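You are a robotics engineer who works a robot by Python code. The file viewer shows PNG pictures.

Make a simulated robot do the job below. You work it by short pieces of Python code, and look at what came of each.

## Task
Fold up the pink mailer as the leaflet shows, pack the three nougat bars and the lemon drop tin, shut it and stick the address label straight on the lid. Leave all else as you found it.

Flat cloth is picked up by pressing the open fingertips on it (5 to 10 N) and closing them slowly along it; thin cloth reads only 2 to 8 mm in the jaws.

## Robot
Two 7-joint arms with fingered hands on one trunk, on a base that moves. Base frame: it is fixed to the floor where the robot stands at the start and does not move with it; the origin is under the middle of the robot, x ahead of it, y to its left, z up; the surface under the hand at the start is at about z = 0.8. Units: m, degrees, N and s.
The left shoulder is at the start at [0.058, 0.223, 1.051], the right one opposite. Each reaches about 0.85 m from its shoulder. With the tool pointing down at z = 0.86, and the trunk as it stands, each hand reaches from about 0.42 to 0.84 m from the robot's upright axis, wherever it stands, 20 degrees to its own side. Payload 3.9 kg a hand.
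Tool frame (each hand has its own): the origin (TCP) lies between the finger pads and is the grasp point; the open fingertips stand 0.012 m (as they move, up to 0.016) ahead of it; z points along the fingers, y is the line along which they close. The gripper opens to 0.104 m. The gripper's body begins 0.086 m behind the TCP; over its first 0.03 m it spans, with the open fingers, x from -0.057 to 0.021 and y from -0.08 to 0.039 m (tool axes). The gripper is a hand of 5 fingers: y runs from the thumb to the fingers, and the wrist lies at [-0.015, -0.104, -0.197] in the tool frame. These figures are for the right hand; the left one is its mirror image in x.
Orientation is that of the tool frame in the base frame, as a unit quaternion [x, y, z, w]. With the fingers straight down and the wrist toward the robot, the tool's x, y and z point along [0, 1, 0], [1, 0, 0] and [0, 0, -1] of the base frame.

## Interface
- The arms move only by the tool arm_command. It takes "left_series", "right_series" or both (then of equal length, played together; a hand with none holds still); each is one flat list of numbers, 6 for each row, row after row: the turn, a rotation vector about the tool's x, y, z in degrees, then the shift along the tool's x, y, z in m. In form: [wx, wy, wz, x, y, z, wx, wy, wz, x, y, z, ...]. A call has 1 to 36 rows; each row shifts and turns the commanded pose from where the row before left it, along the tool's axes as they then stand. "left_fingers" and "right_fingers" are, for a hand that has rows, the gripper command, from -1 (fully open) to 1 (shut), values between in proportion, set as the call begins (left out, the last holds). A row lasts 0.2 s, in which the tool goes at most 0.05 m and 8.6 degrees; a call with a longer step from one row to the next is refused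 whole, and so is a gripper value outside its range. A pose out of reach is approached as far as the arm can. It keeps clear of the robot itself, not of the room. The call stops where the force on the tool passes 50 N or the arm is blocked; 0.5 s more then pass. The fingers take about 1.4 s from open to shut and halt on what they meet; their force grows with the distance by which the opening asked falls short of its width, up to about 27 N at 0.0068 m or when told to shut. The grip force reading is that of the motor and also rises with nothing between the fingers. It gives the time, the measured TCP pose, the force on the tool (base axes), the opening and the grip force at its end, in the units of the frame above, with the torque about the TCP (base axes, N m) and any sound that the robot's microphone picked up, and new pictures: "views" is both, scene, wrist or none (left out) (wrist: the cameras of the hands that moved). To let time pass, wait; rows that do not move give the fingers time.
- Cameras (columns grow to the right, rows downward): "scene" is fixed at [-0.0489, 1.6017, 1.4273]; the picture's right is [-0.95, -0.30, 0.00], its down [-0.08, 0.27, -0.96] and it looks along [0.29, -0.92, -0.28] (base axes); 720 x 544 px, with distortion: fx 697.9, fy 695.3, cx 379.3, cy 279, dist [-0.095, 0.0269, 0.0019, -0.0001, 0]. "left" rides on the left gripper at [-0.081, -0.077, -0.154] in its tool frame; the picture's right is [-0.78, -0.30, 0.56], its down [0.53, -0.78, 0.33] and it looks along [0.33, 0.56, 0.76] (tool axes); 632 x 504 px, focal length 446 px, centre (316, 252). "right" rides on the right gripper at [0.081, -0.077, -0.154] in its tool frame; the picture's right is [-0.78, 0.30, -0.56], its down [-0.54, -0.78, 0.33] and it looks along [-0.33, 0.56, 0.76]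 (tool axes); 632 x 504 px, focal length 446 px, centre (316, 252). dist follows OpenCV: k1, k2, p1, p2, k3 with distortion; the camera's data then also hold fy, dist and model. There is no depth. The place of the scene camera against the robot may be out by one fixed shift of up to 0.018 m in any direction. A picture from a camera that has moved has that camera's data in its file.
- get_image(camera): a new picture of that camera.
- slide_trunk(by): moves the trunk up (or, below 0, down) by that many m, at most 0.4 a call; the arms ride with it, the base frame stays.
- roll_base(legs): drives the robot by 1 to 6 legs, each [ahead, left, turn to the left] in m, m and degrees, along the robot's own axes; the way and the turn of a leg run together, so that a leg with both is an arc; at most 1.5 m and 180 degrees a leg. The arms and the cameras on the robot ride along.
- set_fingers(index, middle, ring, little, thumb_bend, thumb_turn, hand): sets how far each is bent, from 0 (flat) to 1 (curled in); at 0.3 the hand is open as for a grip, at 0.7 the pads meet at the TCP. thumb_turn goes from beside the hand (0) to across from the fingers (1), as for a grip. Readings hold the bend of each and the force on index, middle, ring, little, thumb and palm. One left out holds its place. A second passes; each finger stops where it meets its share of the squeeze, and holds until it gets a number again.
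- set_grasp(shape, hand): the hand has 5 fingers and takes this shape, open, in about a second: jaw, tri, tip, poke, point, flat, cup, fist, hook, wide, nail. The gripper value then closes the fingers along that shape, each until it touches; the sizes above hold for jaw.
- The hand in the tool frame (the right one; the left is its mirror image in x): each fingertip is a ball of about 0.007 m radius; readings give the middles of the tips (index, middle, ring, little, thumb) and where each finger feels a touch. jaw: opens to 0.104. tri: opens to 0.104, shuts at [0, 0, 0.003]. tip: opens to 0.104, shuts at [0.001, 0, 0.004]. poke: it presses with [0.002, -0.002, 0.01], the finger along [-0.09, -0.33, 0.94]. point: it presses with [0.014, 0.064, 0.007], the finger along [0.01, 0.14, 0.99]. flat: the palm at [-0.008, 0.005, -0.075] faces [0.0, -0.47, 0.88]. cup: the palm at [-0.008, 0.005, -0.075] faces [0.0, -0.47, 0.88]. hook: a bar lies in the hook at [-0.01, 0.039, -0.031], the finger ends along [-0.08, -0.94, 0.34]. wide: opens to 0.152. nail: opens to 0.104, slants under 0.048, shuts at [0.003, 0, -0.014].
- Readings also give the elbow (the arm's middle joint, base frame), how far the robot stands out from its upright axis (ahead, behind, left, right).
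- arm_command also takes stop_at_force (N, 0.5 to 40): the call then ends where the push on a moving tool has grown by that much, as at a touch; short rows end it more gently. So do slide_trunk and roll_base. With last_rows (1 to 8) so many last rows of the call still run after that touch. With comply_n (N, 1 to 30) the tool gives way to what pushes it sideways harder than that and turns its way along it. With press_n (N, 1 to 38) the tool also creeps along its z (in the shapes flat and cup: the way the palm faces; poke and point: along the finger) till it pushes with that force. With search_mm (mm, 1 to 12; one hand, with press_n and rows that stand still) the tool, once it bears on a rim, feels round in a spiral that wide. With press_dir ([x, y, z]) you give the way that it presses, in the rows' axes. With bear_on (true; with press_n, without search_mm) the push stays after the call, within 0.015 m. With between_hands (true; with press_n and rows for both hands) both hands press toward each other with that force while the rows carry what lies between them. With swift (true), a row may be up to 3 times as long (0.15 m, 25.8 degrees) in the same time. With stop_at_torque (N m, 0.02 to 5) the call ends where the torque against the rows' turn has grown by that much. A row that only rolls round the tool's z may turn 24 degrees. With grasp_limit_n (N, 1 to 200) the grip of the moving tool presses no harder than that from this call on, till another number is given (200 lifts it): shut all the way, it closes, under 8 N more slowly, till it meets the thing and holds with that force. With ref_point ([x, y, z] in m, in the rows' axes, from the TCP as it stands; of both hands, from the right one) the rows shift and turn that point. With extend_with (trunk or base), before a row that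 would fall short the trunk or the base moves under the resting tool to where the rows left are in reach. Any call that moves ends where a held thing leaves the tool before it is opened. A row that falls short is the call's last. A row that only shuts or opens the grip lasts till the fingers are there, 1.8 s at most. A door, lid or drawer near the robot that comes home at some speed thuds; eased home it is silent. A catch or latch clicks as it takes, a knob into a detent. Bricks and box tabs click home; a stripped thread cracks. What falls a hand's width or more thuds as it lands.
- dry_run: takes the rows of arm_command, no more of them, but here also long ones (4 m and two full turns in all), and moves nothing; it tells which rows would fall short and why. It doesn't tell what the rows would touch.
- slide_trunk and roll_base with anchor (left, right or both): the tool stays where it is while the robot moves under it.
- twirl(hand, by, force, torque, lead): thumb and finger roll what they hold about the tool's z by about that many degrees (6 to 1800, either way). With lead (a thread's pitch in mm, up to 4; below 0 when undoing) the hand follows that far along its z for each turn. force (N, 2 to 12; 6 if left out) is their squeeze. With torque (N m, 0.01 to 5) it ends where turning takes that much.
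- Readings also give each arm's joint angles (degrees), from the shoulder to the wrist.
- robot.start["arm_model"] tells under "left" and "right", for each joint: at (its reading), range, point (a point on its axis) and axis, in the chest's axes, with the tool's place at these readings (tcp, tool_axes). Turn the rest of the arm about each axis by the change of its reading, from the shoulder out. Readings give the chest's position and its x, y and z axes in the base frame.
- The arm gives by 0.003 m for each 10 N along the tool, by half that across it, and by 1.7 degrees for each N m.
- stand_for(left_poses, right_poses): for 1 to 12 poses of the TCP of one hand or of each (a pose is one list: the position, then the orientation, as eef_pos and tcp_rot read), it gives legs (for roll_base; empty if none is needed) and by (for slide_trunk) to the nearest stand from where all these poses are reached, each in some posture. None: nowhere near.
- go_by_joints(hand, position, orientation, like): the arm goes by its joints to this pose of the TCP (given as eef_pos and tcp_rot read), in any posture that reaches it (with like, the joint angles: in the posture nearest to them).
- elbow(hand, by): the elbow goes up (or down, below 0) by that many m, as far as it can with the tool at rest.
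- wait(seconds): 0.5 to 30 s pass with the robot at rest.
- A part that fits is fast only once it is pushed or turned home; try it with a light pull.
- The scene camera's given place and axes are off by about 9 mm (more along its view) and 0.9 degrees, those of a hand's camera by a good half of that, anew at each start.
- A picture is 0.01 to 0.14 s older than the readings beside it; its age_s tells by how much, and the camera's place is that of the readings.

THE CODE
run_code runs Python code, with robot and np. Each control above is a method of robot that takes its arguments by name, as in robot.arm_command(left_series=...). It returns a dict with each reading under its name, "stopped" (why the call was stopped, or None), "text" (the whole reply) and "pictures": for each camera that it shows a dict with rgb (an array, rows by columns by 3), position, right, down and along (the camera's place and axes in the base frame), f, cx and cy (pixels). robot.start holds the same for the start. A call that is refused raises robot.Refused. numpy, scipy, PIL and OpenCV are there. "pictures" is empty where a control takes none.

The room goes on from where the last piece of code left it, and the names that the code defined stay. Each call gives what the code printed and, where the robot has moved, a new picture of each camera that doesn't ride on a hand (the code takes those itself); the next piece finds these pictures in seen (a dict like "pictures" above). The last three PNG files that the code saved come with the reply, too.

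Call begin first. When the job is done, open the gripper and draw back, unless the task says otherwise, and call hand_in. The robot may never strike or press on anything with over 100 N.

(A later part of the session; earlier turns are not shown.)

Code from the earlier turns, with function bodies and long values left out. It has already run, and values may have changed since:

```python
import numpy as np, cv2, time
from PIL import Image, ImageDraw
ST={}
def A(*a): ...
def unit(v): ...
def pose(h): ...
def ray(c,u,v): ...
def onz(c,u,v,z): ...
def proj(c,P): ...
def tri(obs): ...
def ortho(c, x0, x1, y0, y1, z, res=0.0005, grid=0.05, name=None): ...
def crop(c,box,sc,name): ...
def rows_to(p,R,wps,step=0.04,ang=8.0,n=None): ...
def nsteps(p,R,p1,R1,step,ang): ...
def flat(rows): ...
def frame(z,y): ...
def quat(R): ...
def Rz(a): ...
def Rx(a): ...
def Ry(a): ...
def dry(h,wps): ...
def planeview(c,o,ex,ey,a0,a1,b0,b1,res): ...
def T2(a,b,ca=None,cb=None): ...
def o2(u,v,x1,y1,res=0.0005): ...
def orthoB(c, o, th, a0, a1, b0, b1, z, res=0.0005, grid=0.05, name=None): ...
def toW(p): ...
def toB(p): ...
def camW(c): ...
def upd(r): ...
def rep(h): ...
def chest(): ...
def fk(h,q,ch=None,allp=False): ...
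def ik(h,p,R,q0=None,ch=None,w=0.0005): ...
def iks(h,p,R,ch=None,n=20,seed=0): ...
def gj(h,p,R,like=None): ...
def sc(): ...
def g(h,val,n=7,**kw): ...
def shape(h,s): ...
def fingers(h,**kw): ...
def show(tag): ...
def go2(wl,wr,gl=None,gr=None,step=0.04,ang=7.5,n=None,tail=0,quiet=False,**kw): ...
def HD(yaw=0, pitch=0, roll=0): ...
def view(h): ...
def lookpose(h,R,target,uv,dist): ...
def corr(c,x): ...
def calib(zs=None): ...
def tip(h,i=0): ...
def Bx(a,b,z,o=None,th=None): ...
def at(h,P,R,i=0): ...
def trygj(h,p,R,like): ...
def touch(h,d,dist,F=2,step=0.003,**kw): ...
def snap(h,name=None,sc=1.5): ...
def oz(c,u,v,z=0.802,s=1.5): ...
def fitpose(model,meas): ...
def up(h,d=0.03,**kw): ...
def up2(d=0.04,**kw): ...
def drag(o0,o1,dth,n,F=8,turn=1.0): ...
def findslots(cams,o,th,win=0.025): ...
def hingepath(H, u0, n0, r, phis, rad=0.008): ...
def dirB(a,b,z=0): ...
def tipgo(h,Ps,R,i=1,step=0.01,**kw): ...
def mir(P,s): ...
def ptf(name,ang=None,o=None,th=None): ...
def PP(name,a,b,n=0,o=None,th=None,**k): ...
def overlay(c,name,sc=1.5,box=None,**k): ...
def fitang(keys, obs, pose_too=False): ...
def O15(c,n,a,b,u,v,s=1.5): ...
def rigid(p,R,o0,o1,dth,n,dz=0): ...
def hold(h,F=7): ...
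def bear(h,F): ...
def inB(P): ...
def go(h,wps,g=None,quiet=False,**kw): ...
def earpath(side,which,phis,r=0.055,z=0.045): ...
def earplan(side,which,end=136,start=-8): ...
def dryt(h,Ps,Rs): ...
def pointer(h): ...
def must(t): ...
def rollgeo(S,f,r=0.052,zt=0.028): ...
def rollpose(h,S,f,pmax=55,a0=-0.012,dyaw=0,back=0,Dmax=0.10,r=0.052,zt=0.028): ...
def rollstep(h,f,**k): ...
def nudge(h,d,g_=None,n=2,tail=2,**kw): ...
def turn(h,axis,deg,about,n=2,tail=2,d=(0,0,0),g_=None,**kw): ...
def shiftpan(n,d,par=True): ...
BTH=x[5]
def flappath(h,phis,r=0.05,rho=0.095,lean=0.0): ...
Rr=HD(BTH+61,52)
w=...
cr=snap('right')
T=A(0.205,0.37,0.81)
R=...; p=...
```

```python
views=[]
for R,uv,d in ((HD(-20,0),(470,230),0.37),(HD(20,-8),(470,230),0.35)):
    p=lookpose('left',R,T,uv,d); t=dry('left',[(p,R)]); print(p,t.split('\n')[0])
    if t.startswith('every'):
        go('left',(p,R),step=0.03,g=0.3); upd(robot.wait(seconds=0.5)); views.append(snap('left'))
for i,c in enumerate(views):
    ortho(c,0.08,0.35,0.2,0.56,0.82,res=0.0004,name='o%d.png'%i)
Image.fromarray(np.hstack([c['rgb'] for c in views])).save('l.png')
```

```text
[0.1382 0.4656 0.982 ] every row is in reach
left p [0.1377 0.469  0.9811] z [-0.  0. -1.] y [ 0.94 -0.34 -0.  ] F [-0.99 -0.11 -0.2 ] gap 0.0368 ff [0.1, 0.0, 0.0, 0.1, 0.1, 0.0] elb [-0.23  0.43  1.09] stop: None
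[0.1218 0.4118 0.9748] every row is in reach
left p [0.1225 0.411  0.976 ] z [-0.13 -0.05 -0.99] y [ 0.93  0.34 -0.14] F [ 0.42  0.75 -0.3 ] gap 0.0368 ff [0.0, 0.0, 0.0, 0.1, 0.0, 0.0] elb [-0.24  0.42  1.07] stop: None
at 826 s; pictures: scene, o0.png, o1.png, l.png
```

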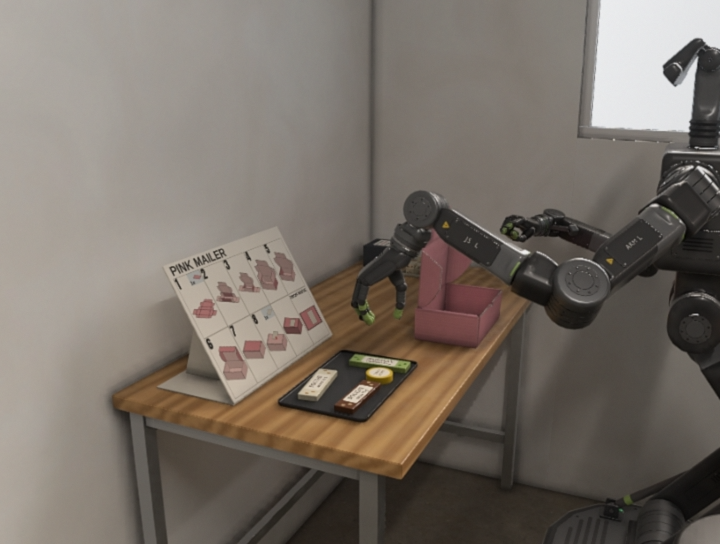

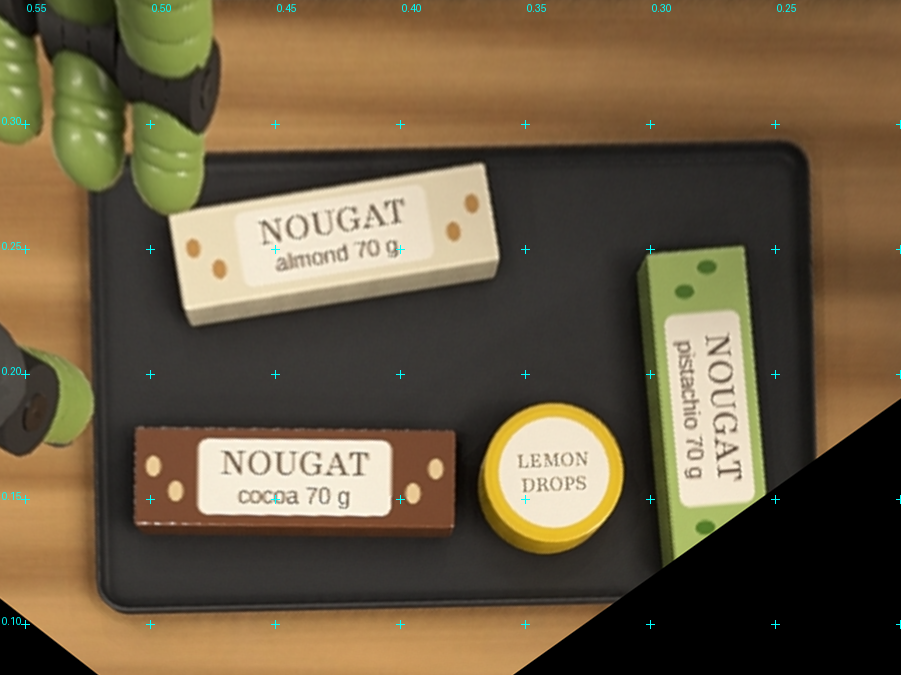

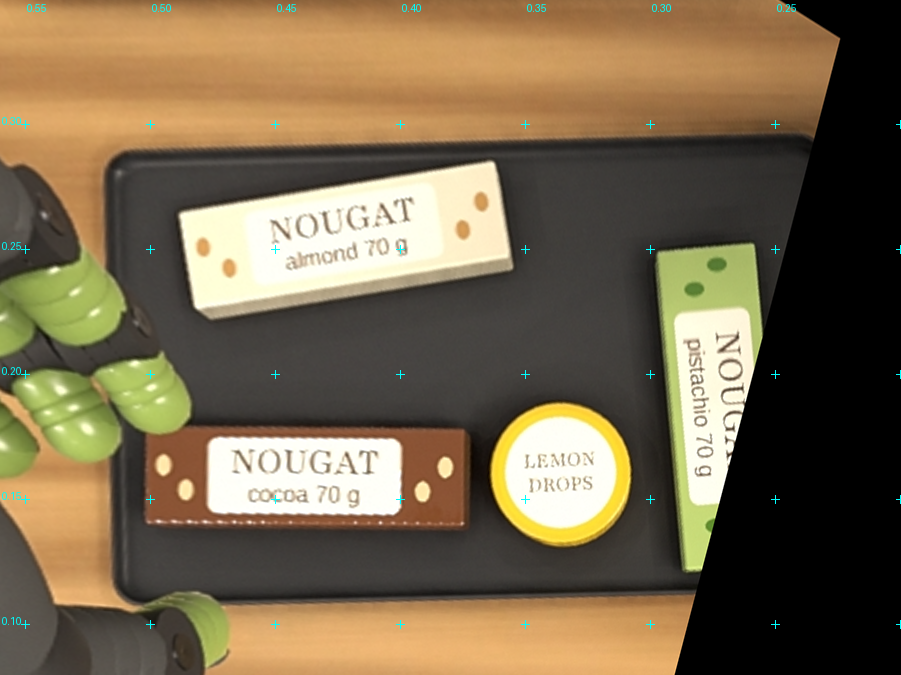

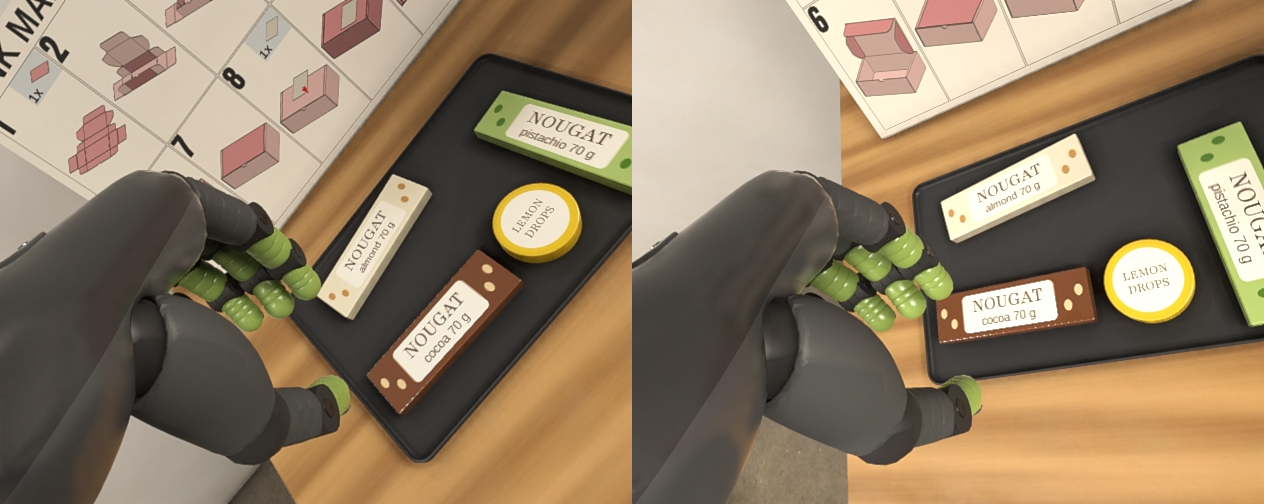

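```python
def o2w(u,v): return A(0.35-v*0.0004,0.56-u*0.0004,0.82)
def tri2(a,b):
    r=tri([(views[0],*proj(views[0],o2w(*a))),(views[1],*proj(views[1],o2w(*b)))]); return r
F={'alm':[((193,248),(203,247)),((219,269),(229,268)),((453,231),(463,230)),((471,203),(481,202))],
   'coc':[((153,466),(163,464)),((175,491),(185,489)),((413,493),(422,491)),((436,469),(445,467))],
   'pis':[((707,267),(716,264)),((684,291),(694,289)),((705,527),(715,525)),((745,247),(754,244)),((646,253),(656,250))],
   'tin':[((553,472),(560,472))],
   'corn':[((485,163),(495,161)),((135,524),(146,523)),((455,431),(464,430))],
   'low':[((497,277),(513,270)),((192,326),(211,320))]}
for k,v in F.items():
    for a,b in v: print(k,tri2(a,b))
print([c['position'] for c in views])
```

```text
alm (array([0.2567, 0.4845, 0.8102]), [[0.8, 0.2], [-0.6, -0.6]])
alm (array([0.248 , 0.4737, 0.8102]), [[0.9, 0.2], [-0.6, -0.6]])
alm (array([0.264 , 0.3773, 0.8097]), [[0.9, 0.2], [-0.7, -0.7]])
alm (array([0.2756, 0.3698, 0.8096]), [[0.9, 0.2], [-0.7, -0.7]])
coc (array([0.1671, 0.5011, 0.8098]), [[0.9, 0.2], [-0.5, -0.6]])
coc (array([0.1568, 0.492 , 0.8098]), [[0.9, 0.2], [-0.5, -0.6]])
coc (array([0.1558, 0.3939, 0.8105]), [[0.9, 0.1], [-0.5, -0.6]])
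coc (array([0.1657, 0.3844, 0.8105]), [[0.9, 0.1], [-0.6, -0.6]])
pis (array([0.2495, 0.2726, 0.8097]), [[0.6, 0.0], [-0.5, -0.4]])
pis (array([0.2397, 0.2817, 0.8092]), [[0.9, 0.1], [-0.8, -0.7]])
pis (array([0.142 , 0.2731, 0.8096]), [[1.3, -0.0], [-1.0, -0.9]])
pis (array([0.2578, 0.2569, 0.8097]), [[0.6, 0.0], [-0.5, -0.4]])
pis (array([0.2559, 0.2974, 0.8087]), [[0.7, 0.1], [-0.5, -0.5]])
tin (array([0.1632, 0.3369, 0.8134]), [[1.1, 0.1], [-0.8, -0.8]])
corn (array([0.2927, 0.3641, 0.8091]), [[0.7, 0.1], [-0.5, -0.6]])
corn (array([0.143 , 0.5084, 0.8097]), [[1.3, 0.3], [-0.7, -0.8]])
corn (array([0.181 , 0.3766, 0.811 ]), [[1.1, 0.2], [-0.7, -0.8]])
low (array([0.2513, 0.3577, 0.8005]), [[0.6, 0.1], [-0.4, -0.5]])
low (array([0.2313, 0.4873, 0.7984]), [[1.0, 0.2], [-0.7, -0.7]])
[array([0.0336, 0.4155, 1.1373]), array([0.0965, 0.3112, 1.1417])]
at 826 s; pictures: none, as the robot has not moved
```

```python
def top(a,b,z=0.813):
    return (onz(views[0],*proj(views[0],o2w(*a)),z)+onz(views[1],*proj(views[1],o2w(*b)),z))/2
IT={}
for k in ('alm','coc'):
    P=[top(*q) for q in F[k]]; c_=np.mean(P,0); d=(P[0]+P[1])-(P[2]+P[3]); IT[k]=(c_,np.degrees(np.arctan2(d[1],d[0]))-90)
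P=[top(*q) for q in F['pis']]; d=P[0]-P[2]; ang=np.degrees(np.arctan2(d[1],d[0])); e=unit(P[3]-P[4]); 
angp=np.degrees(np.arctan2(e[1],e[0]))+90; print(ang,angp)
IT['pis']=((P[3]+P[4])/2-A(np.cos(np.radians(3.5)),np.sin(np.radians(3.5)),0)*0.065,3.5-90)
IT['tin']=(top(*F['tin'][0],0.817),0)
print(IT)
r=upd(robot.roll_base(legs=[[0.07,0,0]])); print(r['stopped'],ST['robot x, y, heading']); rep('left'); rep('right')
shape('left','tri'); print(ST['left_fingertips'],ST['left_finger_gap'])
for k,(c_,y) in IT.items():
    print(k,dry('left',[(A(c_[0],c_[1],0.9),HD(y)),(A(c_[0],c_[1],0.815),HD(y))]).split('\n')[0])
print(dry('left',[(A(0.05,0.2,0.92),HD(-10)),(Bx(-0.07,0.1,0.915),HD(-10)),(Bx(-0.06,-0.06,0.915),HD(BTH)),(Bx(0,-0.07,0.915),HD(BTH)),(Bx(0,-0.07,0.815),HD(BTH))]))
```

```text
-0.32776868966751066 3.483038280523303
{'alm': (array([0.2593, 0.4257, 0.813 ]), np.float64(9.205105521974403)), 'coc': (array([0.1606, 0.4421, 0.813 ]), np.float64(-0.5529805467539575)), 'pis': (array([0.1898, 0.2741, 0.813 ]), -86.5), 'tin': (array([0.1621, 0.3371, 0.817 ]), 0)}
None [-0.3435 -0.0488  0.1893]
left p [0.1963 0.4101 0.9771] z [-0.13 -0.05 -0.99] y [ 0.93  0.34 -0.14] F [ 0.65 -0.43 -0.9 ] gap 0.0368 ff [0.0, 0.0, 0.1, 0.1, 0.0, 0.0] elb [-0.16  0.42  1.07] stop: None
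right p [ 0.1337 -0.33    0.9603] z [ 0.35  0.7  -0.62] y [0.28 0.56 0.78] F [-0.18  0.68  0.4 ] gap 0.096 ff [0.1, 0.1, 0.0, 0.0, 0.0, 0.1] elb [-0.24 -0.46  0.95] stop: None
[[-0.0079, 0.0579, 0.0024], [0.0085, 0.0565, 0.0047], [0.025, -0.0081, -0.0534], [0.0367, -0.0095, -0.057], [0.0005, -0.0578, 0.0023]] 0.099
alm every row is in reach
coc every row is in reach
pis every row is in reach
tin every row is in reach
every row is in reach
left fingertips at the last pose, as now bent (base frame): [[0.304, -0.143, 0.811], [0.305, -0.126, 0.81], [0.241, -0.105, 0.867], [0.241, -0.094, 0.871], [0.189, -0.126, 0.812]]
at 828 s; pictures: scene
```

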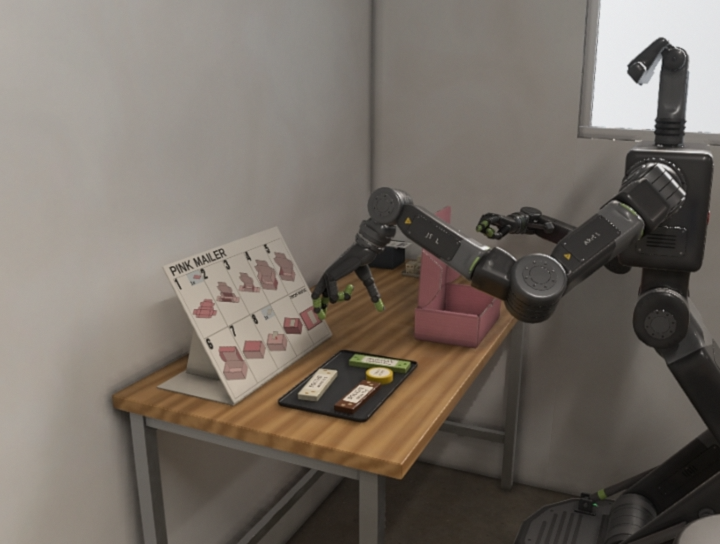

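```python
c_,y=IT['coc']
go('left',(A(c_[0],c_[1],0.85),HD(y)),g=0.0,step=0.025,tail=3)
print(ST['left_fingertips'])
c=snap('left','l.png')
def mark(c,Ps,name,sc=1.5):
    I=Image.fromarray(c['rgb']); I=I.resize((int(I.width*sc),int(I.height*sc)),Image.LANCZOS); d=ImageDraw.Draw(I)
    for P in Ps:
        u,v=(np.array(proj(c,P))+.5)*sc; d.ellipse([u-2,v-2,u+2,v+2],fill=(0,255,255))
    I.save(name)
def barpts(k,z=0.813):
    c_,y=IT[k]; R=Rz(y)
    if k=='tin': return [A(c_[0]+0.028*np.cos(t),c_[1]+0.028*np.sin(t),c_[2]) for t in np.linspace(0,6.28,24)]
    return [A(c_[0],c_[1],z)+R@A(sx*0.02,t,0) for sx in(-1,1) for t in np.linspace(-0.065,0.065,14)]
mark(c,sum([barpts(k) for k in IT],[]),'l.png')
```

```text
left p [0.1602 0.4409 0.8474] z [ 0.  0. -1.] y [ 1. -0.  0.] F [0.4  0.04 0.1 ] gap 0.0516 ff [0.1, 0.1, 0.0, 0.1, 0.0, 0.1] elb [-0.24  0.43  1.03] stop: None
[[-0.0079, 0.0339, 0.0034], [0.0085, 0.0321, 0.004], [0.0253, -0.007, -0.0555], [0.0361, -0.0081, -0.063], [0.0001, -0.0339, 0.0025]]
at 831 s; pictures: scene, l.png
```

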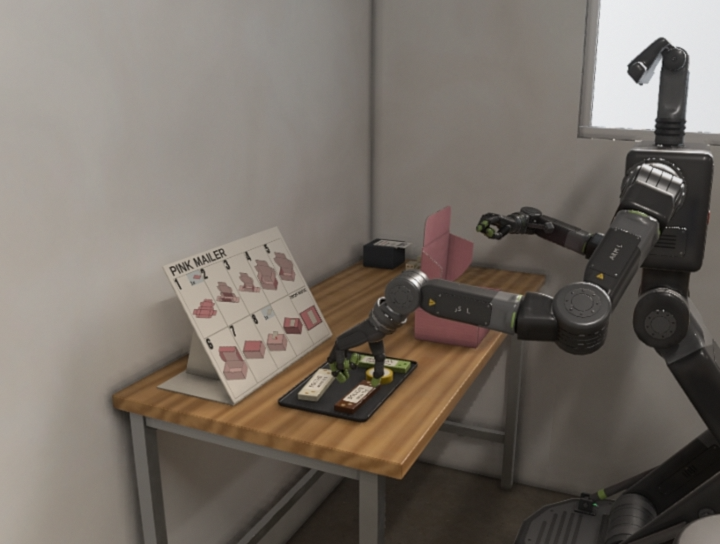

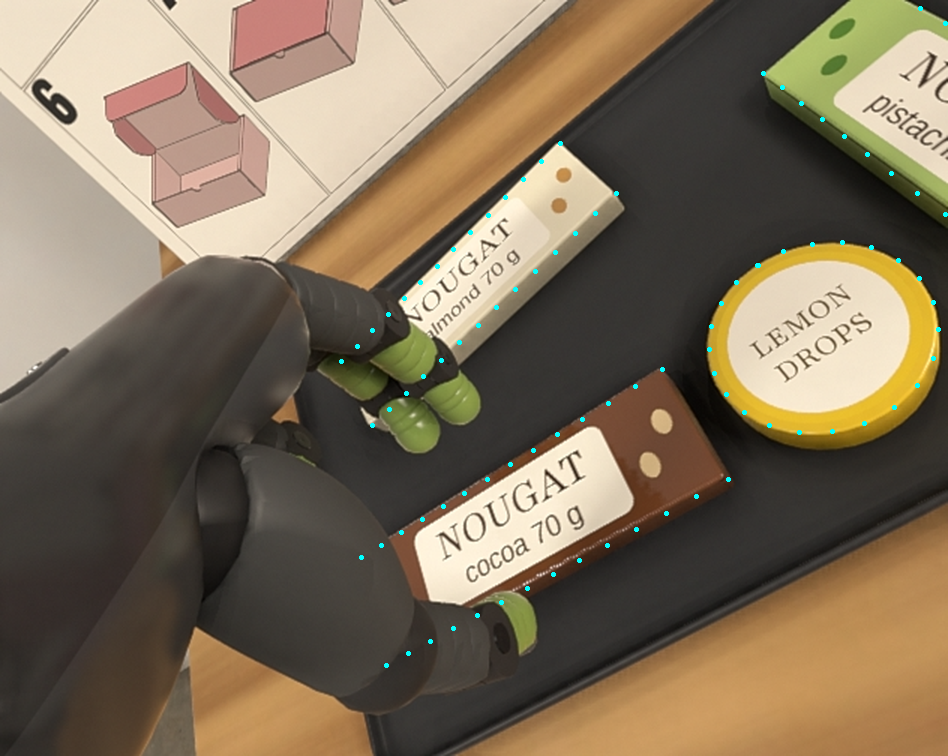

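```python
def pick(k,lim=10,off=(0,0)):
    c_,y=IT[k]; c_=c_+A(off[0],off[1],0)
    go('left',(A(c_[0],c_[1],0.826),HD(y)),step=0.008,tail=1,quiet=True)
    touch('left',[0,0,-1],0.02,F=2,step=0.002,quiet=True); rep('left')
    print('touch z',pose('left')[0][2])
    p,R=pose('left')
    go('left',(p+A(0,0,0.0015),R),n=[1],quiet=True)
    g('left',1,8,grasp_limit_n=lim); rep('left')
    up('left',0.04,step=0.008)
pick('coc')
c=snap('left','l.png')
```

```text
STOP left stopped in row 9 (left hand): the force on the tool changed by as much as was asked; the commanded pose now lies on the row's line, as far along as the tool got
left p [0.1609 0.4418 0.8161] z [ 0.  0. -1.] y [ 1.   -0.01  0.  ] F [0.08 0.21 0.4 ] gap 0.0517 ff [0.4, 0.1, 0.1, 0.1, 0.0, 0.0] elb [-0.25  0.43  1.02] stop: stopped in row 9 (left hand): the force on the tool changed by as much as was asked; the commanded pose now lies on the row's line, as far along as the tool got
touch z 0.8161
left p [0.1623 0.4417 0.8175] z [ 0.  0. -1.] y [ 1.   -0.01  0.  ] F [0.17 0.32 0.4 ] gap 0.0361 ff [4.5, 4.4, 0.0, 0.0, 9.0, 0.0] elb [-0.25  0.43  1.02] stop: None
left p [0.1602 0.442  0.8567] z [ 0.  0. -1.] y [ 1.   -0.01  0.  ] F [ 0.13 -0.29 -0.7 ] gap 0.0361 ff [4.7, 4.3, 0.0, 0.1, 9.0, 0.0] elb [-0.25  0.44  1.04] stop: None
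at 839 s; pictures: scene, l.png
```

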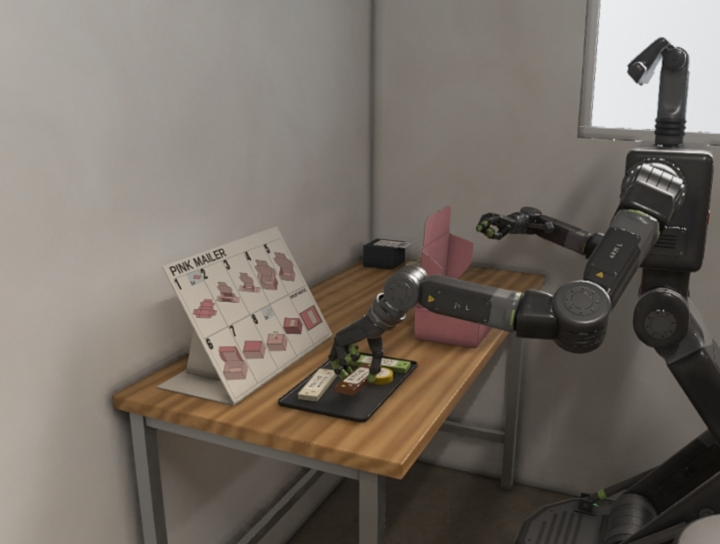

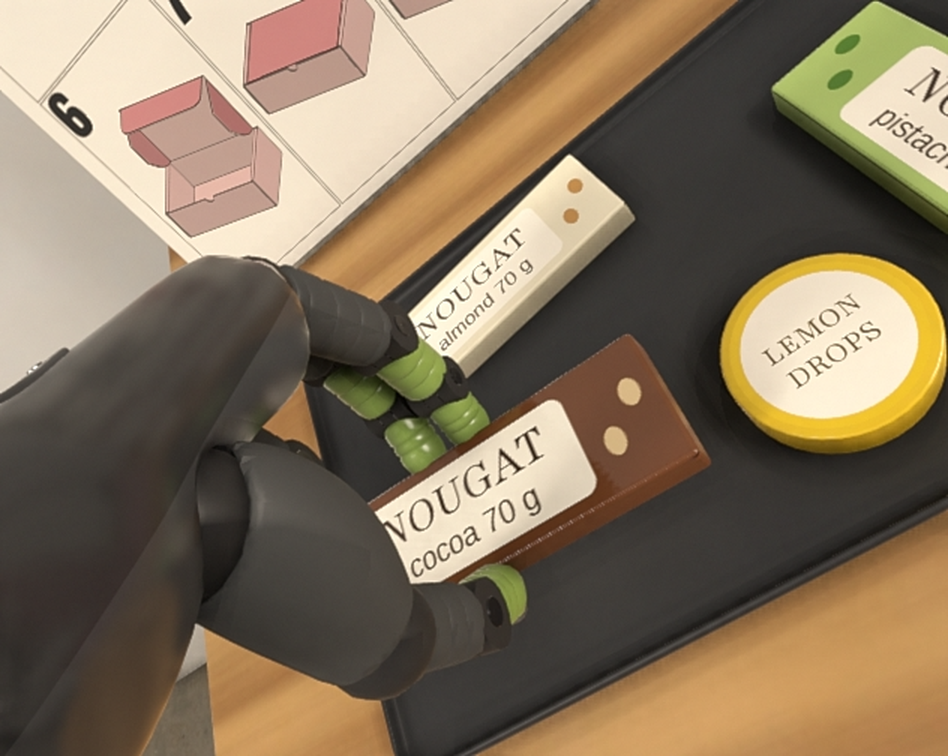

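```python
def carry(b,a=0.004,zlow=0.835):
    p,R=pose('left'); Rb=HD(BTH)
    w=[(A(p[0]-0.02,p[1],0.91),R),(A(0.06,0.24,0.925),HD(BTH-5)),(Bx(-0.075,0.13,0.925),Rb),(Bx(-0.065,b,0.925),Rb),(Bx(a,b,0.915),Rb)]
    must(dry('left',w+[(Bx(a,b,0.816),Rb)]))
    go('left',w,step=0.025,ang=6,tail=1)
    r=go('left',(Bx(a,b,zlow),Rb),step=0.006,stop_at_force=2.5)
    return r
carry(0.028)
c=snap('left'); overlay(c,'l.png',DR=68)
```

```text
left p [ 0.1093 -0.0197  0.9162] z [-0. -0. -1.] y [ 1.    0.03 -0.  ] F [ 0.11 -0.09 -1.2 ] gap 0.0344 ff [4.6, 4.1, 0.0, 0.0, 8.6, 0.1] elb [-0.11  0.23  0.97] stop: None
left p [ 0.1119 -0.02    0.8344] z [-0.  0. -1.] y [ 1.    0.03 -0.  ] F [-0.4  -0.95 -0.9 ] gap 0.0347 ff [4.8, 4.2, 0.0, 0.0, 9.1, 0.0] elb [-0.15  0.24  0.95] stop: None
at 849 s; pictures: scene, l.png
```

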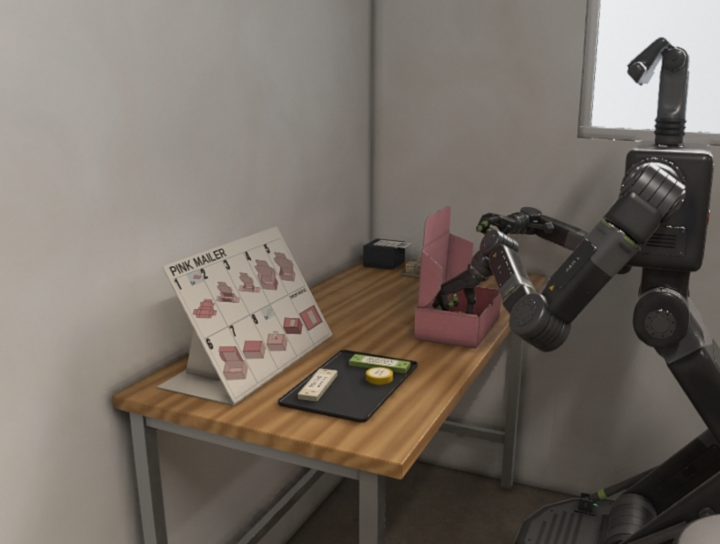

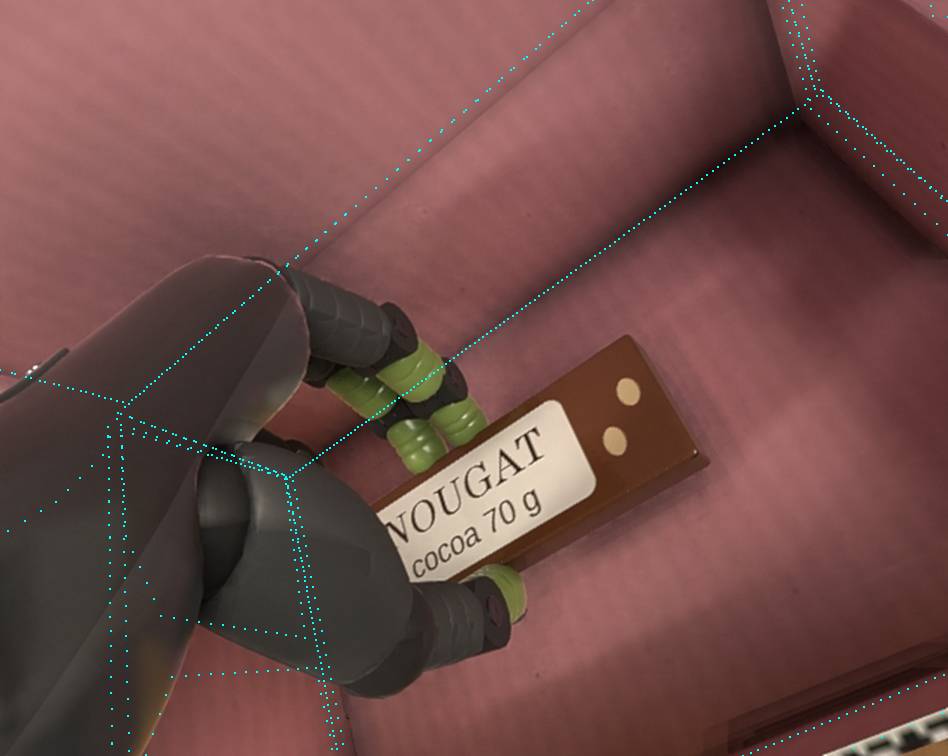

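```python
def release(gopen=0.03):
    touch('left',[0,0,-1],0.03,F=1.8,step=0.002,quiet=True); rep('left')
    g('left',gopen,5); rep('left')
    p,R=pose('left')
    go('left',[(p+A(0,0,0.02),R),(A(p[0]-0.005,p[1],0.91),R)],step=0.012)
def back(k,gv=0.0,off=(0,0)):
    c_,y=IT[k]; c_=c_+A(off[0],off[1],0); p,R=pose('left'); b=inB(p)[1]
    w=[(Bx(-0.065,b,0.925),R),(Bx(-0.075,0.13,0.925),R),(A(0.06,0.25,0.925),HD(y/2)),(A(c_[0],c_[1],0.90),HD(y)),(A(c_[0],c_[1],0.85),HD(y))]
    must(dry('left',w)); go('left',w,g=gv,step=0.03,tail=2)
release()
c=snap('left'); overlay(c,'r.png',DR=68)
back('alm',0.05)
c=snap('left'); mark(c,sum([barpts(k) for k in IT],[]),'l.png')
```

```text
STOP left stopped in row 13 (left hand): the force on the tool changed by as much as was asked; the commanded pose now lies on the row's line, as far along as the tool got
left p [ 0.1122 -0.0199  0.816 ] z [ 0.  0. -1.] y [1.   0.03 0.  ] F [-0.43 -0.65 -0.2 ] gap 0.0347 ff [4.6, 4.7, 0.1, 0.0, 9.4, 0.0] elb [-0.15  0.24  0.94] stop: stopped in row 13 (left hand): the force on the tool changed by as much as was asked; the commanded pose now lies on the row's line, as far along as the tool got
left p [ 0.1122 -0.0199  0.8159] z [ 0.  0. -1.] y [1.   0.03 0.  ] F [-0.32  0.17 -0.1 ] gap 0.0499 ff [0.1, 0.0, 0.0, 0.0, 0.1, 0.0] elb [-0.15  0.24  0.94] stop: None
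left p [ 0.1065 -0.0209  0.9106] z [ 0.  0. -1.] y [1.   0.03 0.  ] F [-1.15 -0.53 -0.4 ] gap 0.0499 ff [0.0, 0.0, 0.0, 0.1, 0.1, 0.0] elb [-0.12  0.23  0.97] stop: None
left p [0.2588 0.4272 0.8492] z [ 0.  0. -1.] y [0.99 0.17 0.  ] F [-0.94  0.3   0.6 ] gap 0.0496 ff [0.0, 0.0, 0.0, 0.0, 0.0, 0.0] elb [-0.15  0.39  1.04] stop: None
at 862 s; pictures: scene, r.png, l.png
```

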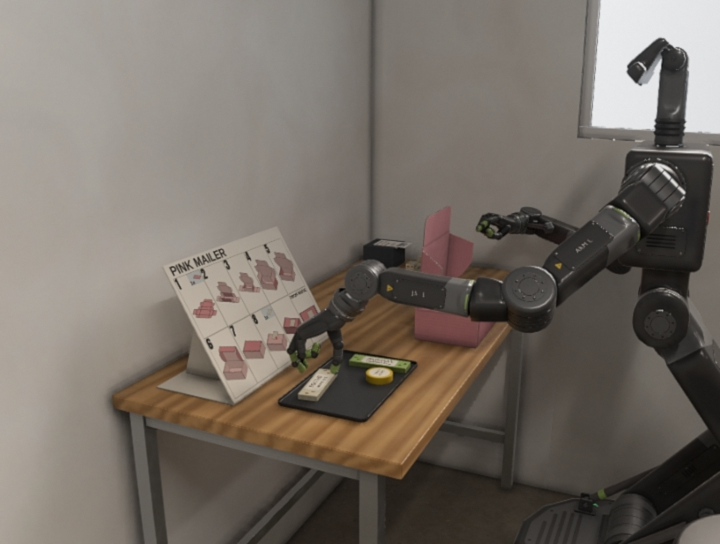

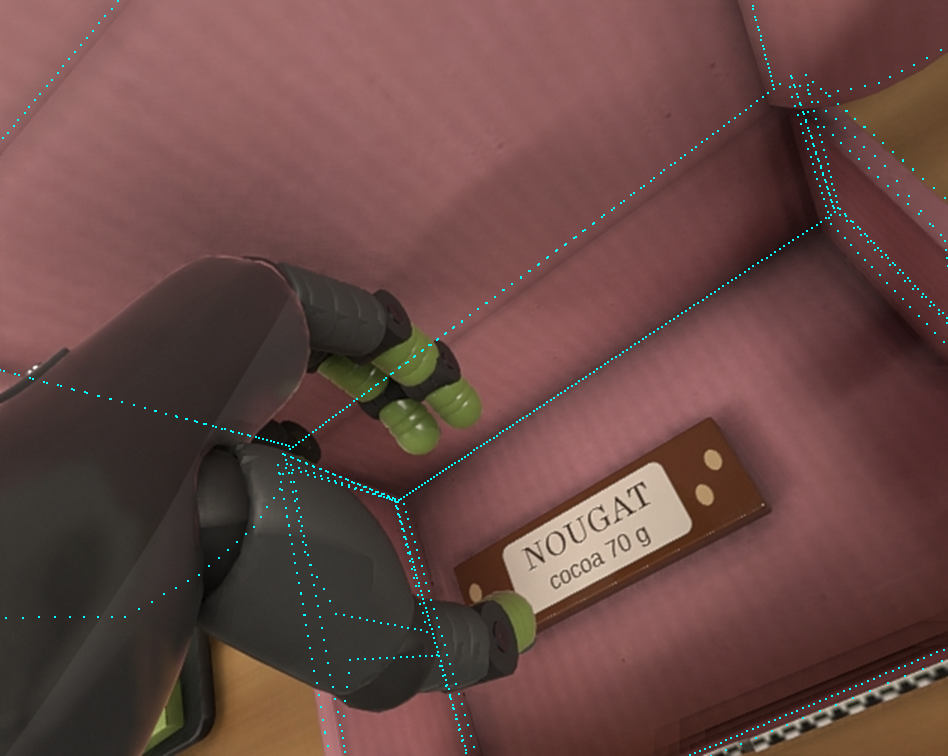

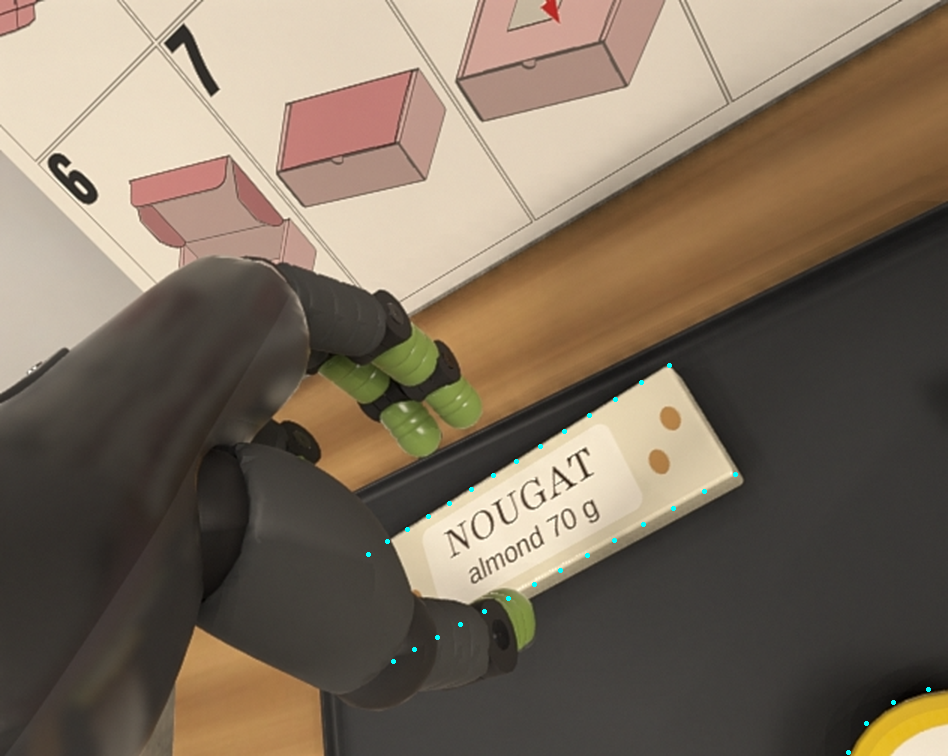

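```python
ortho(c,0.21,0.33,0.34,0.50,0.814,res=0.0002,grid=0.01,name='o0.png')
ortho(c,0.21,0.33,0.34,0.50,0.804,res=0.0002,grid=0.01,name='o1.png')
print(c['position'],tip('left',0),tip('left',1),tip('left',4))
```

```text
[0.1925 0.3302 1.0051] [0.2915 0.4232 0.8448] [0.2888 0.4412 0.845 ] [0.2258 0.4221 0.8463]
at 862 s; pictures: o0.png, o1.png
```

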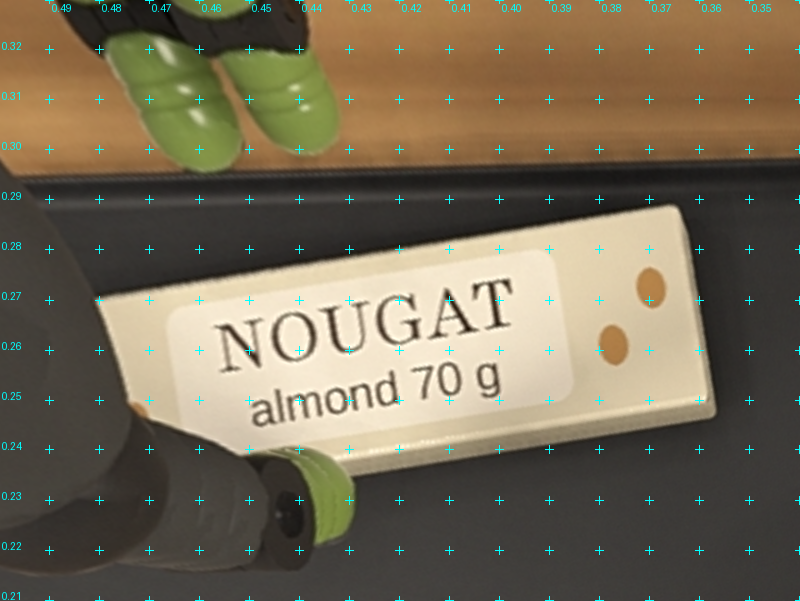

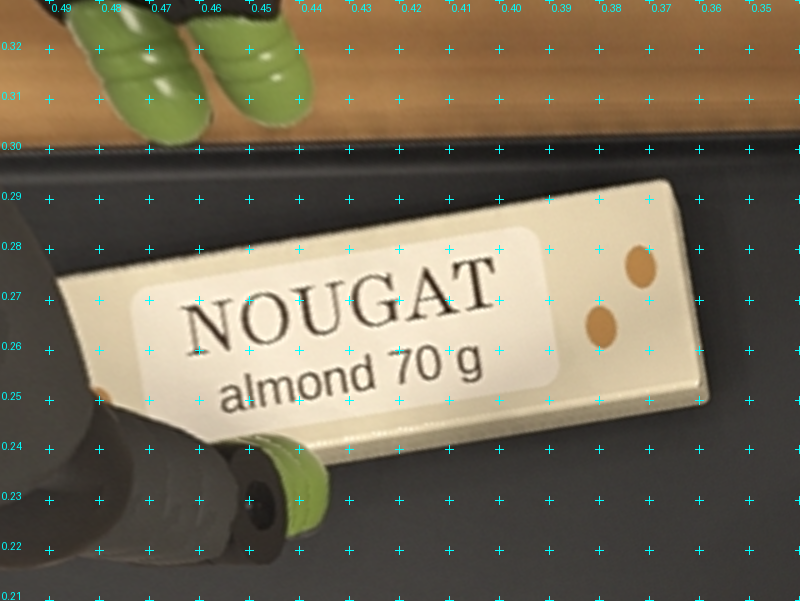

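```python
pick('alm',off=(-0.0045,0.010))
c=snap('left','r.png')
if ST['left_finger_gap']>0.03:
    carry(0.038,a=0.003,zlow=0.842)
    c=snap('left','l.png')
```

```text
STOP left stopped in row 9 (left hand): the force on the tool changed by as much as was asked; the commanded pose now lies on the row's line, as far along as the tool got
left p [0.2538 0.4345 0.8152] z [ 0.  0. -1.] y [0.99 0.15 0.  ] F [0.79 1.09 1.1 ] gap 0.0496 ff [0.1, 0.9, 0.0, 0.0, 0.0, 0.0] elb [-0.15  0.38  1.03] stop: stopped in row 9 (left hand): the force on the tool changed by as much as was asked; the commanded pose now lies on the row's line, as far along as the tool got
touch z 0.8152
left p [0.2545 0.4357 0.817 ] z [ 0.  0. -1.] y [0.99 0.15 0.  ] F [-0.69 -1.08 -0.2 ] gap 0.0343 ff [5.2, 4.5, 0.1, 0.0, 9.8, 0.0] elb [-0.15  0.38  1.03] stop: None
left p [0.2543 0.4362 0.8586] z [ 0.  0. -1.] y [0.99 0.15 0.  ] F [-0.62  0.13 -0.6 ] gap 0.0341 ff [5.3, 4.5, 0.1, 0.0, 9.7, 0.1] elb [-0.15  0.39  1.04] stop: None
left p [ 0.1094 -0.0118  0.9122] z [ 0. -0. -1.] y [1.   0.04 0.  ] F [ 0.32 -0.17  0.  ] gap 0.0328 ff [5.0, 4.4, 0.1, 0.0, 9.6, 0.1] elb [-0.12  0.23  0.96] stop: None
left p [ 0.1108 -0.0098  0.8463] z [-0. -0. -1.] y [ 1.    0.03 -0.  ] F [ 0.19  0.12 -0.5 ] gap 0.0332 ff [5.2, 4.7, 0.0, 0.0, 9.9, 0.0] elb [-0.15  0.25  0.95] stop: None
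at 880 s; pictures: scene, r.png, l.png
```

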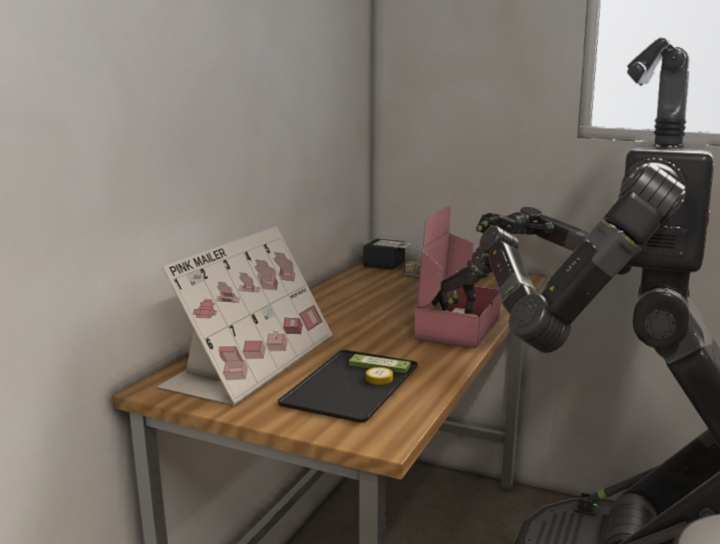

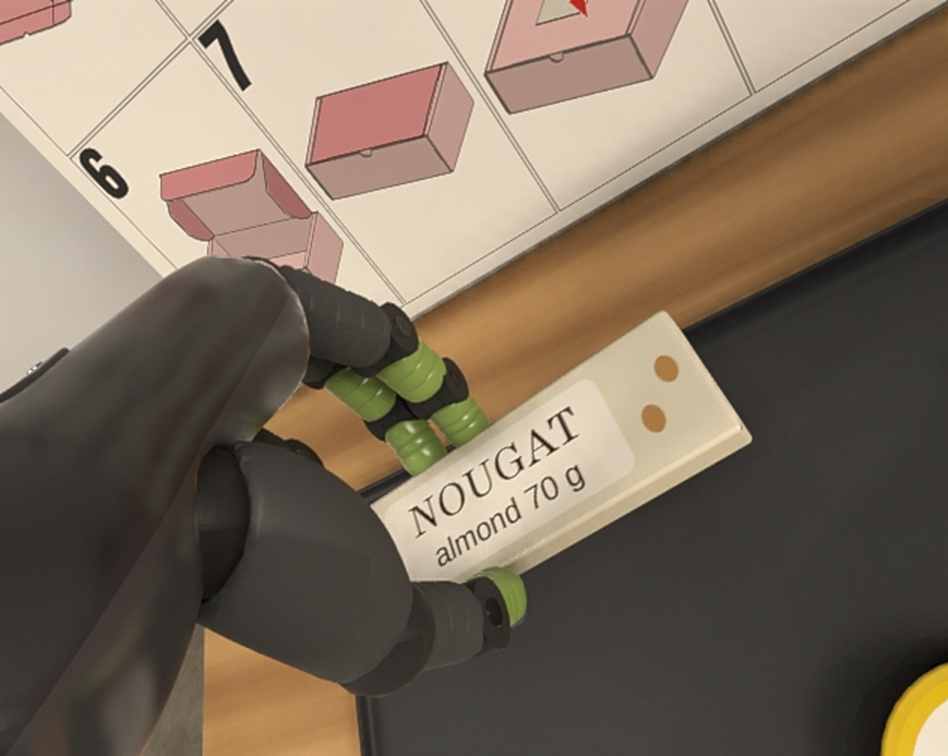

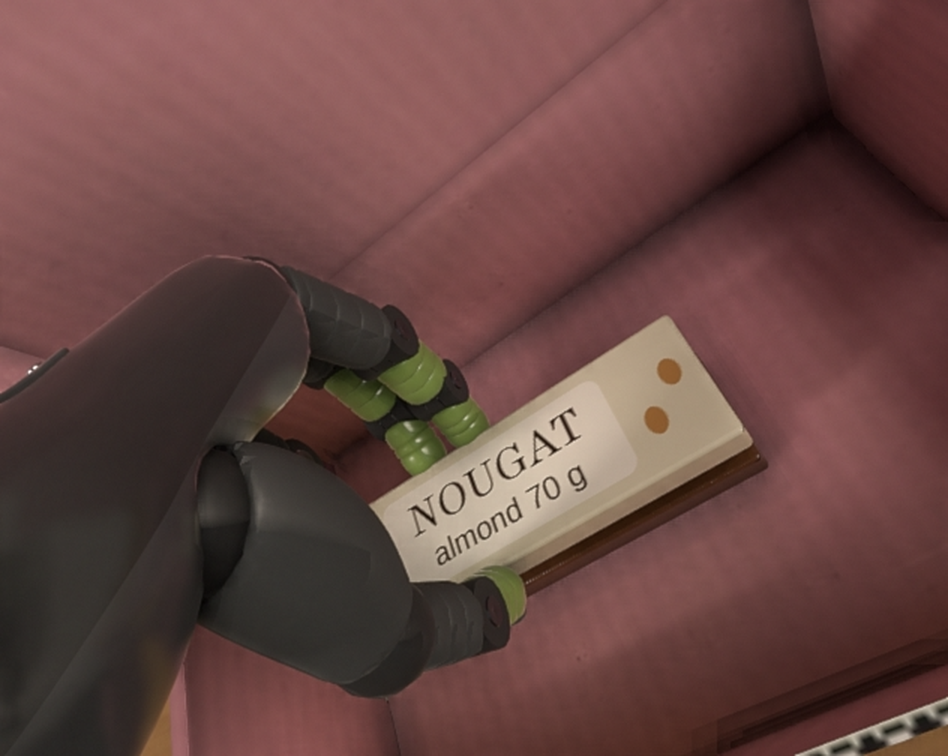

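```python
release()
c=snap('left','r.png')
back('pis',0.05,off=(0.006,0.002))
c=snap('left'); 
ortho(c,0.11,0.27,0.21,0.37,0.813,res=0.0002,grid=0.01,name='o0.png')
print(c['position'],tip('left',0),tip('left',1),tip('left',4))
```

```text
STOP left stopped in row 10 (left hand): the force on the tool changed by as much as was asked; the commanded pose now lies on the row's line, as far along as the tool got
left p [ 0.1092 -0.0103  0.8288] z [-0. -0. -1.] y [ 1.    0.03 -0.  ] F [-1.03  0.19  0.4 ] gap 0.0332 ff [5.4, 4.5, 0.0, 0.0, 10.3, 0.0] elb [-0.15  0.25  0.94] stop: stopped in row 10 (left hand): the force on the tool changed by as much as was asked; the commanded pose now lies on the row's line, as far along as the tool got
left p [ 0.1092 -0.0104  0.8288] z [-0. -0. -1.] y [ 1.    0.03 -0.  ] F [-0.82 -0.79  0.4 ] gap 0.0495 ff [0.1, 0.1, 0.0, 0.0, 0.0, 0.1] elb [-0.15  0.25  0.94] stop: None
left p [ 0.1056 -0.0101  0.9112] z [ 0. -0. -1.] y [1.   0.03 0.  ] F [0.04 0.51 0.1 ] gap 0.0495 ff [0.0, 0.0, 0.1, 0.0, 0.0, 0.1] elb [-0.12  0.24  0.96] stop: None
left p [0.1971 0.2781 0.8497] z [-0.  0. -1.] y [ 0.06 -1.   -0.  ] F [-0.74  0.32 -0.2 ] gap 0.0493 ff [0.0, 0.1, 0.1, 0.1, 0.1, 0.0] elb [-0.1   0.35  1.06] stop: None
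[0.11   0.3521 1.006 ] [0.1901 0.2456 0.8446] [0.2079 0.2476 0.8454] [0.1956 0.3118 0.8468]
at 892 s; pictures: scene, r.png, o0.png
```

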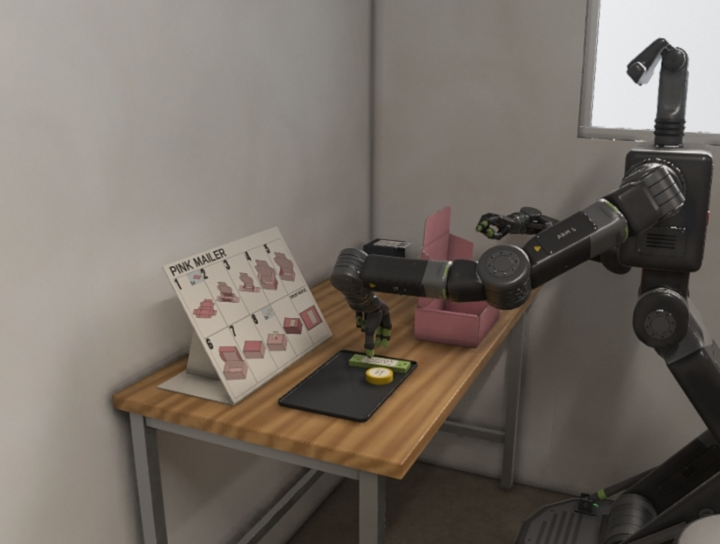

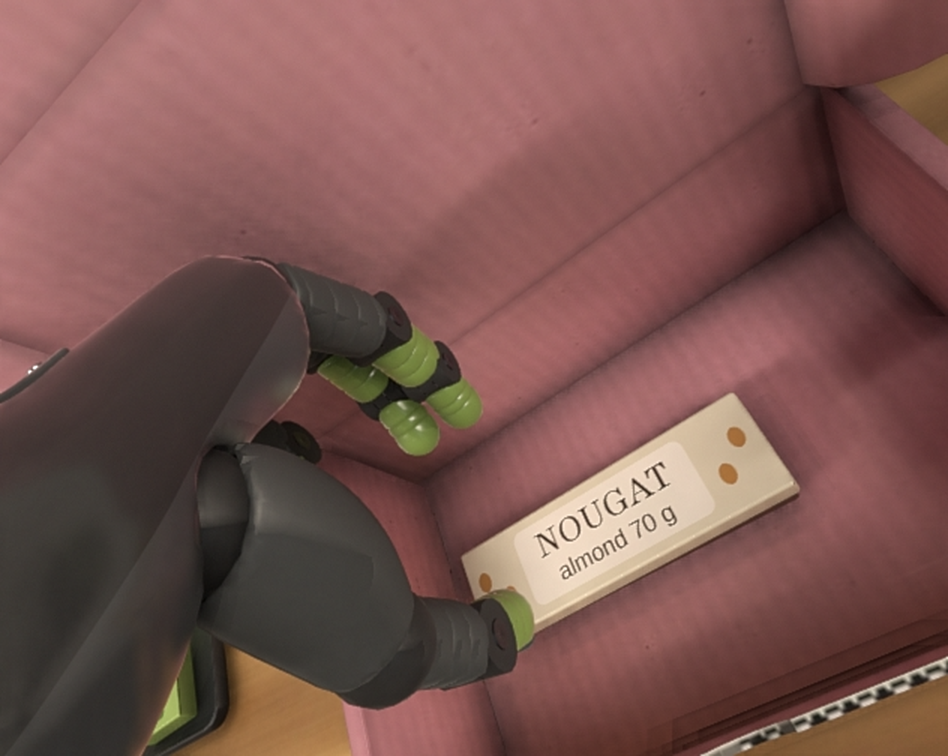

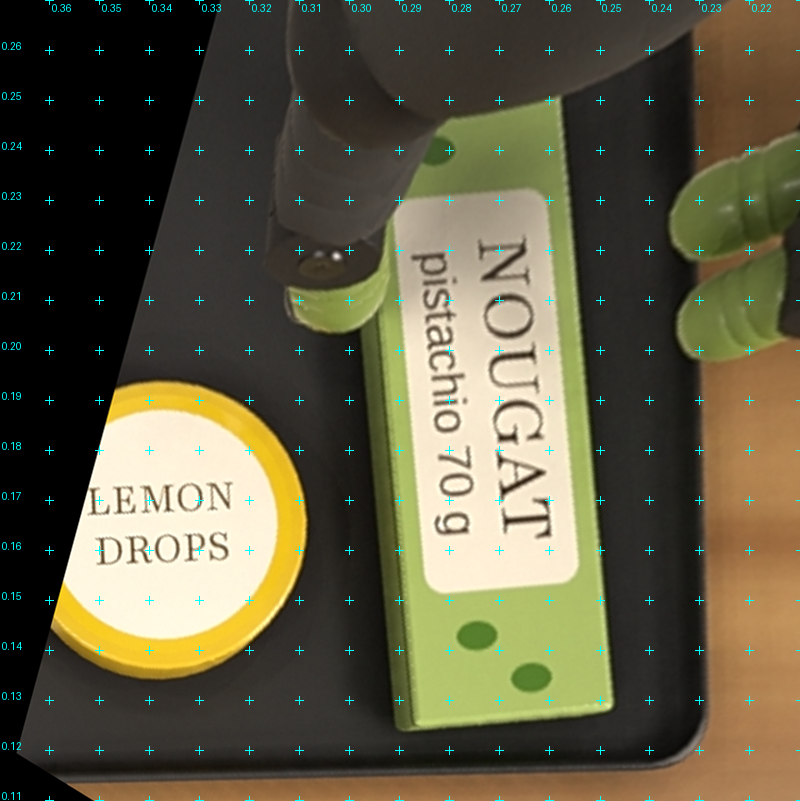

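```python
IT['pis']=(A(0.196,0.275,0.813),-85.4)
pick('pis')
c=snap('left','r.png')
if ST['left_finger_gap']>0.03:
    p,R=pose('left')
    w=[(A(0.17,0.28,0.91),HD(-60)),(A(0.13,0.28,0.92),HD(-15))]
    must(dry('left',w)); go('left',w,step=0.02,ang=5)
    carry(0.033,a=0.003,zlow=0.854)
    c=snap('left','l.png')
```

```text
STOP left stopped in row 9 (left hand): the force on the tool changed by as much as was asked; the commanded pose now lies on the row's line, as far along as the tool got
left p [0.1954 0.2732 0.8167] z [ 0. -0. -1.] y [ 0.08 -1.    0.  ] F [0.07 0.31 1.4 ] gap 0.0502 ff [0.0, 0.0, 0.1, 0.0, 0.4, 0.0] elb [-0.1   0.34  1.05] stop: stopped in row 9 (left hand): the force on the tool changed by as much as was asked; the commanded pose now lies on the row's line, as far along as the tool got
touch z 0.8167
left p [0.1962 0.2734 0.8176] z [ 0. -0. -1.] y [ 0.08 -1.    0.  ] F [0.63 0.67 0.8 ] gap 0.033 ff [5.4, 4.9, 0.0, 0.1, 10.1, 0.1] elb [-0.1   0.34  1.05] stop: None
left p [0.1955 0.274  0.8567] z [ 0. -0. -1.] y [ 0.08 -1.    0.  ] F [ 0.1   0.01 -0.7 ] gap 0.0333 ff [5.3, 4.9, 0.1, 0.1, 10.1, 0.0] elb [-0.1   0.35  1.06] stop: None
left p [0.1298 0.2788 0.9208] z [ 0.01  0.01 -1.  ] y [ 0.97 -0.25  0.  ] F [-0.03  0.3  -1.7 ] gap 0.0332 ff [5.4, 4.8, 0.1, 0.1, 10.2, 0.0] elb [-0.24  0.44  1.05] stop: None
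left p [ 0.1097 -0.015   0.9143] z [ 0.  0. -1.] y [1.   0.03 0.  ] F [-0.33 -0.64 -0.1 ] gap 0.0349 ff [4.5, 5.4, 0.0, 0.1, 10.0, 0.0] elb [-0.12  0.24  0.97] stop: None
left p [ 0.1078 -0.0165  0.8541] z [ 0.  0. -1.] y [1.   0.03 0.  ] F [ 0.33  0.64 -1.3 ] gap 0.0349 ff [4.7, 5.5, 0.0, 0.0, 10.0, 0.0] elb [-0.14  0.24  0.95] stop: None
at 912 s; pictures: scene, r.png, l.png
```

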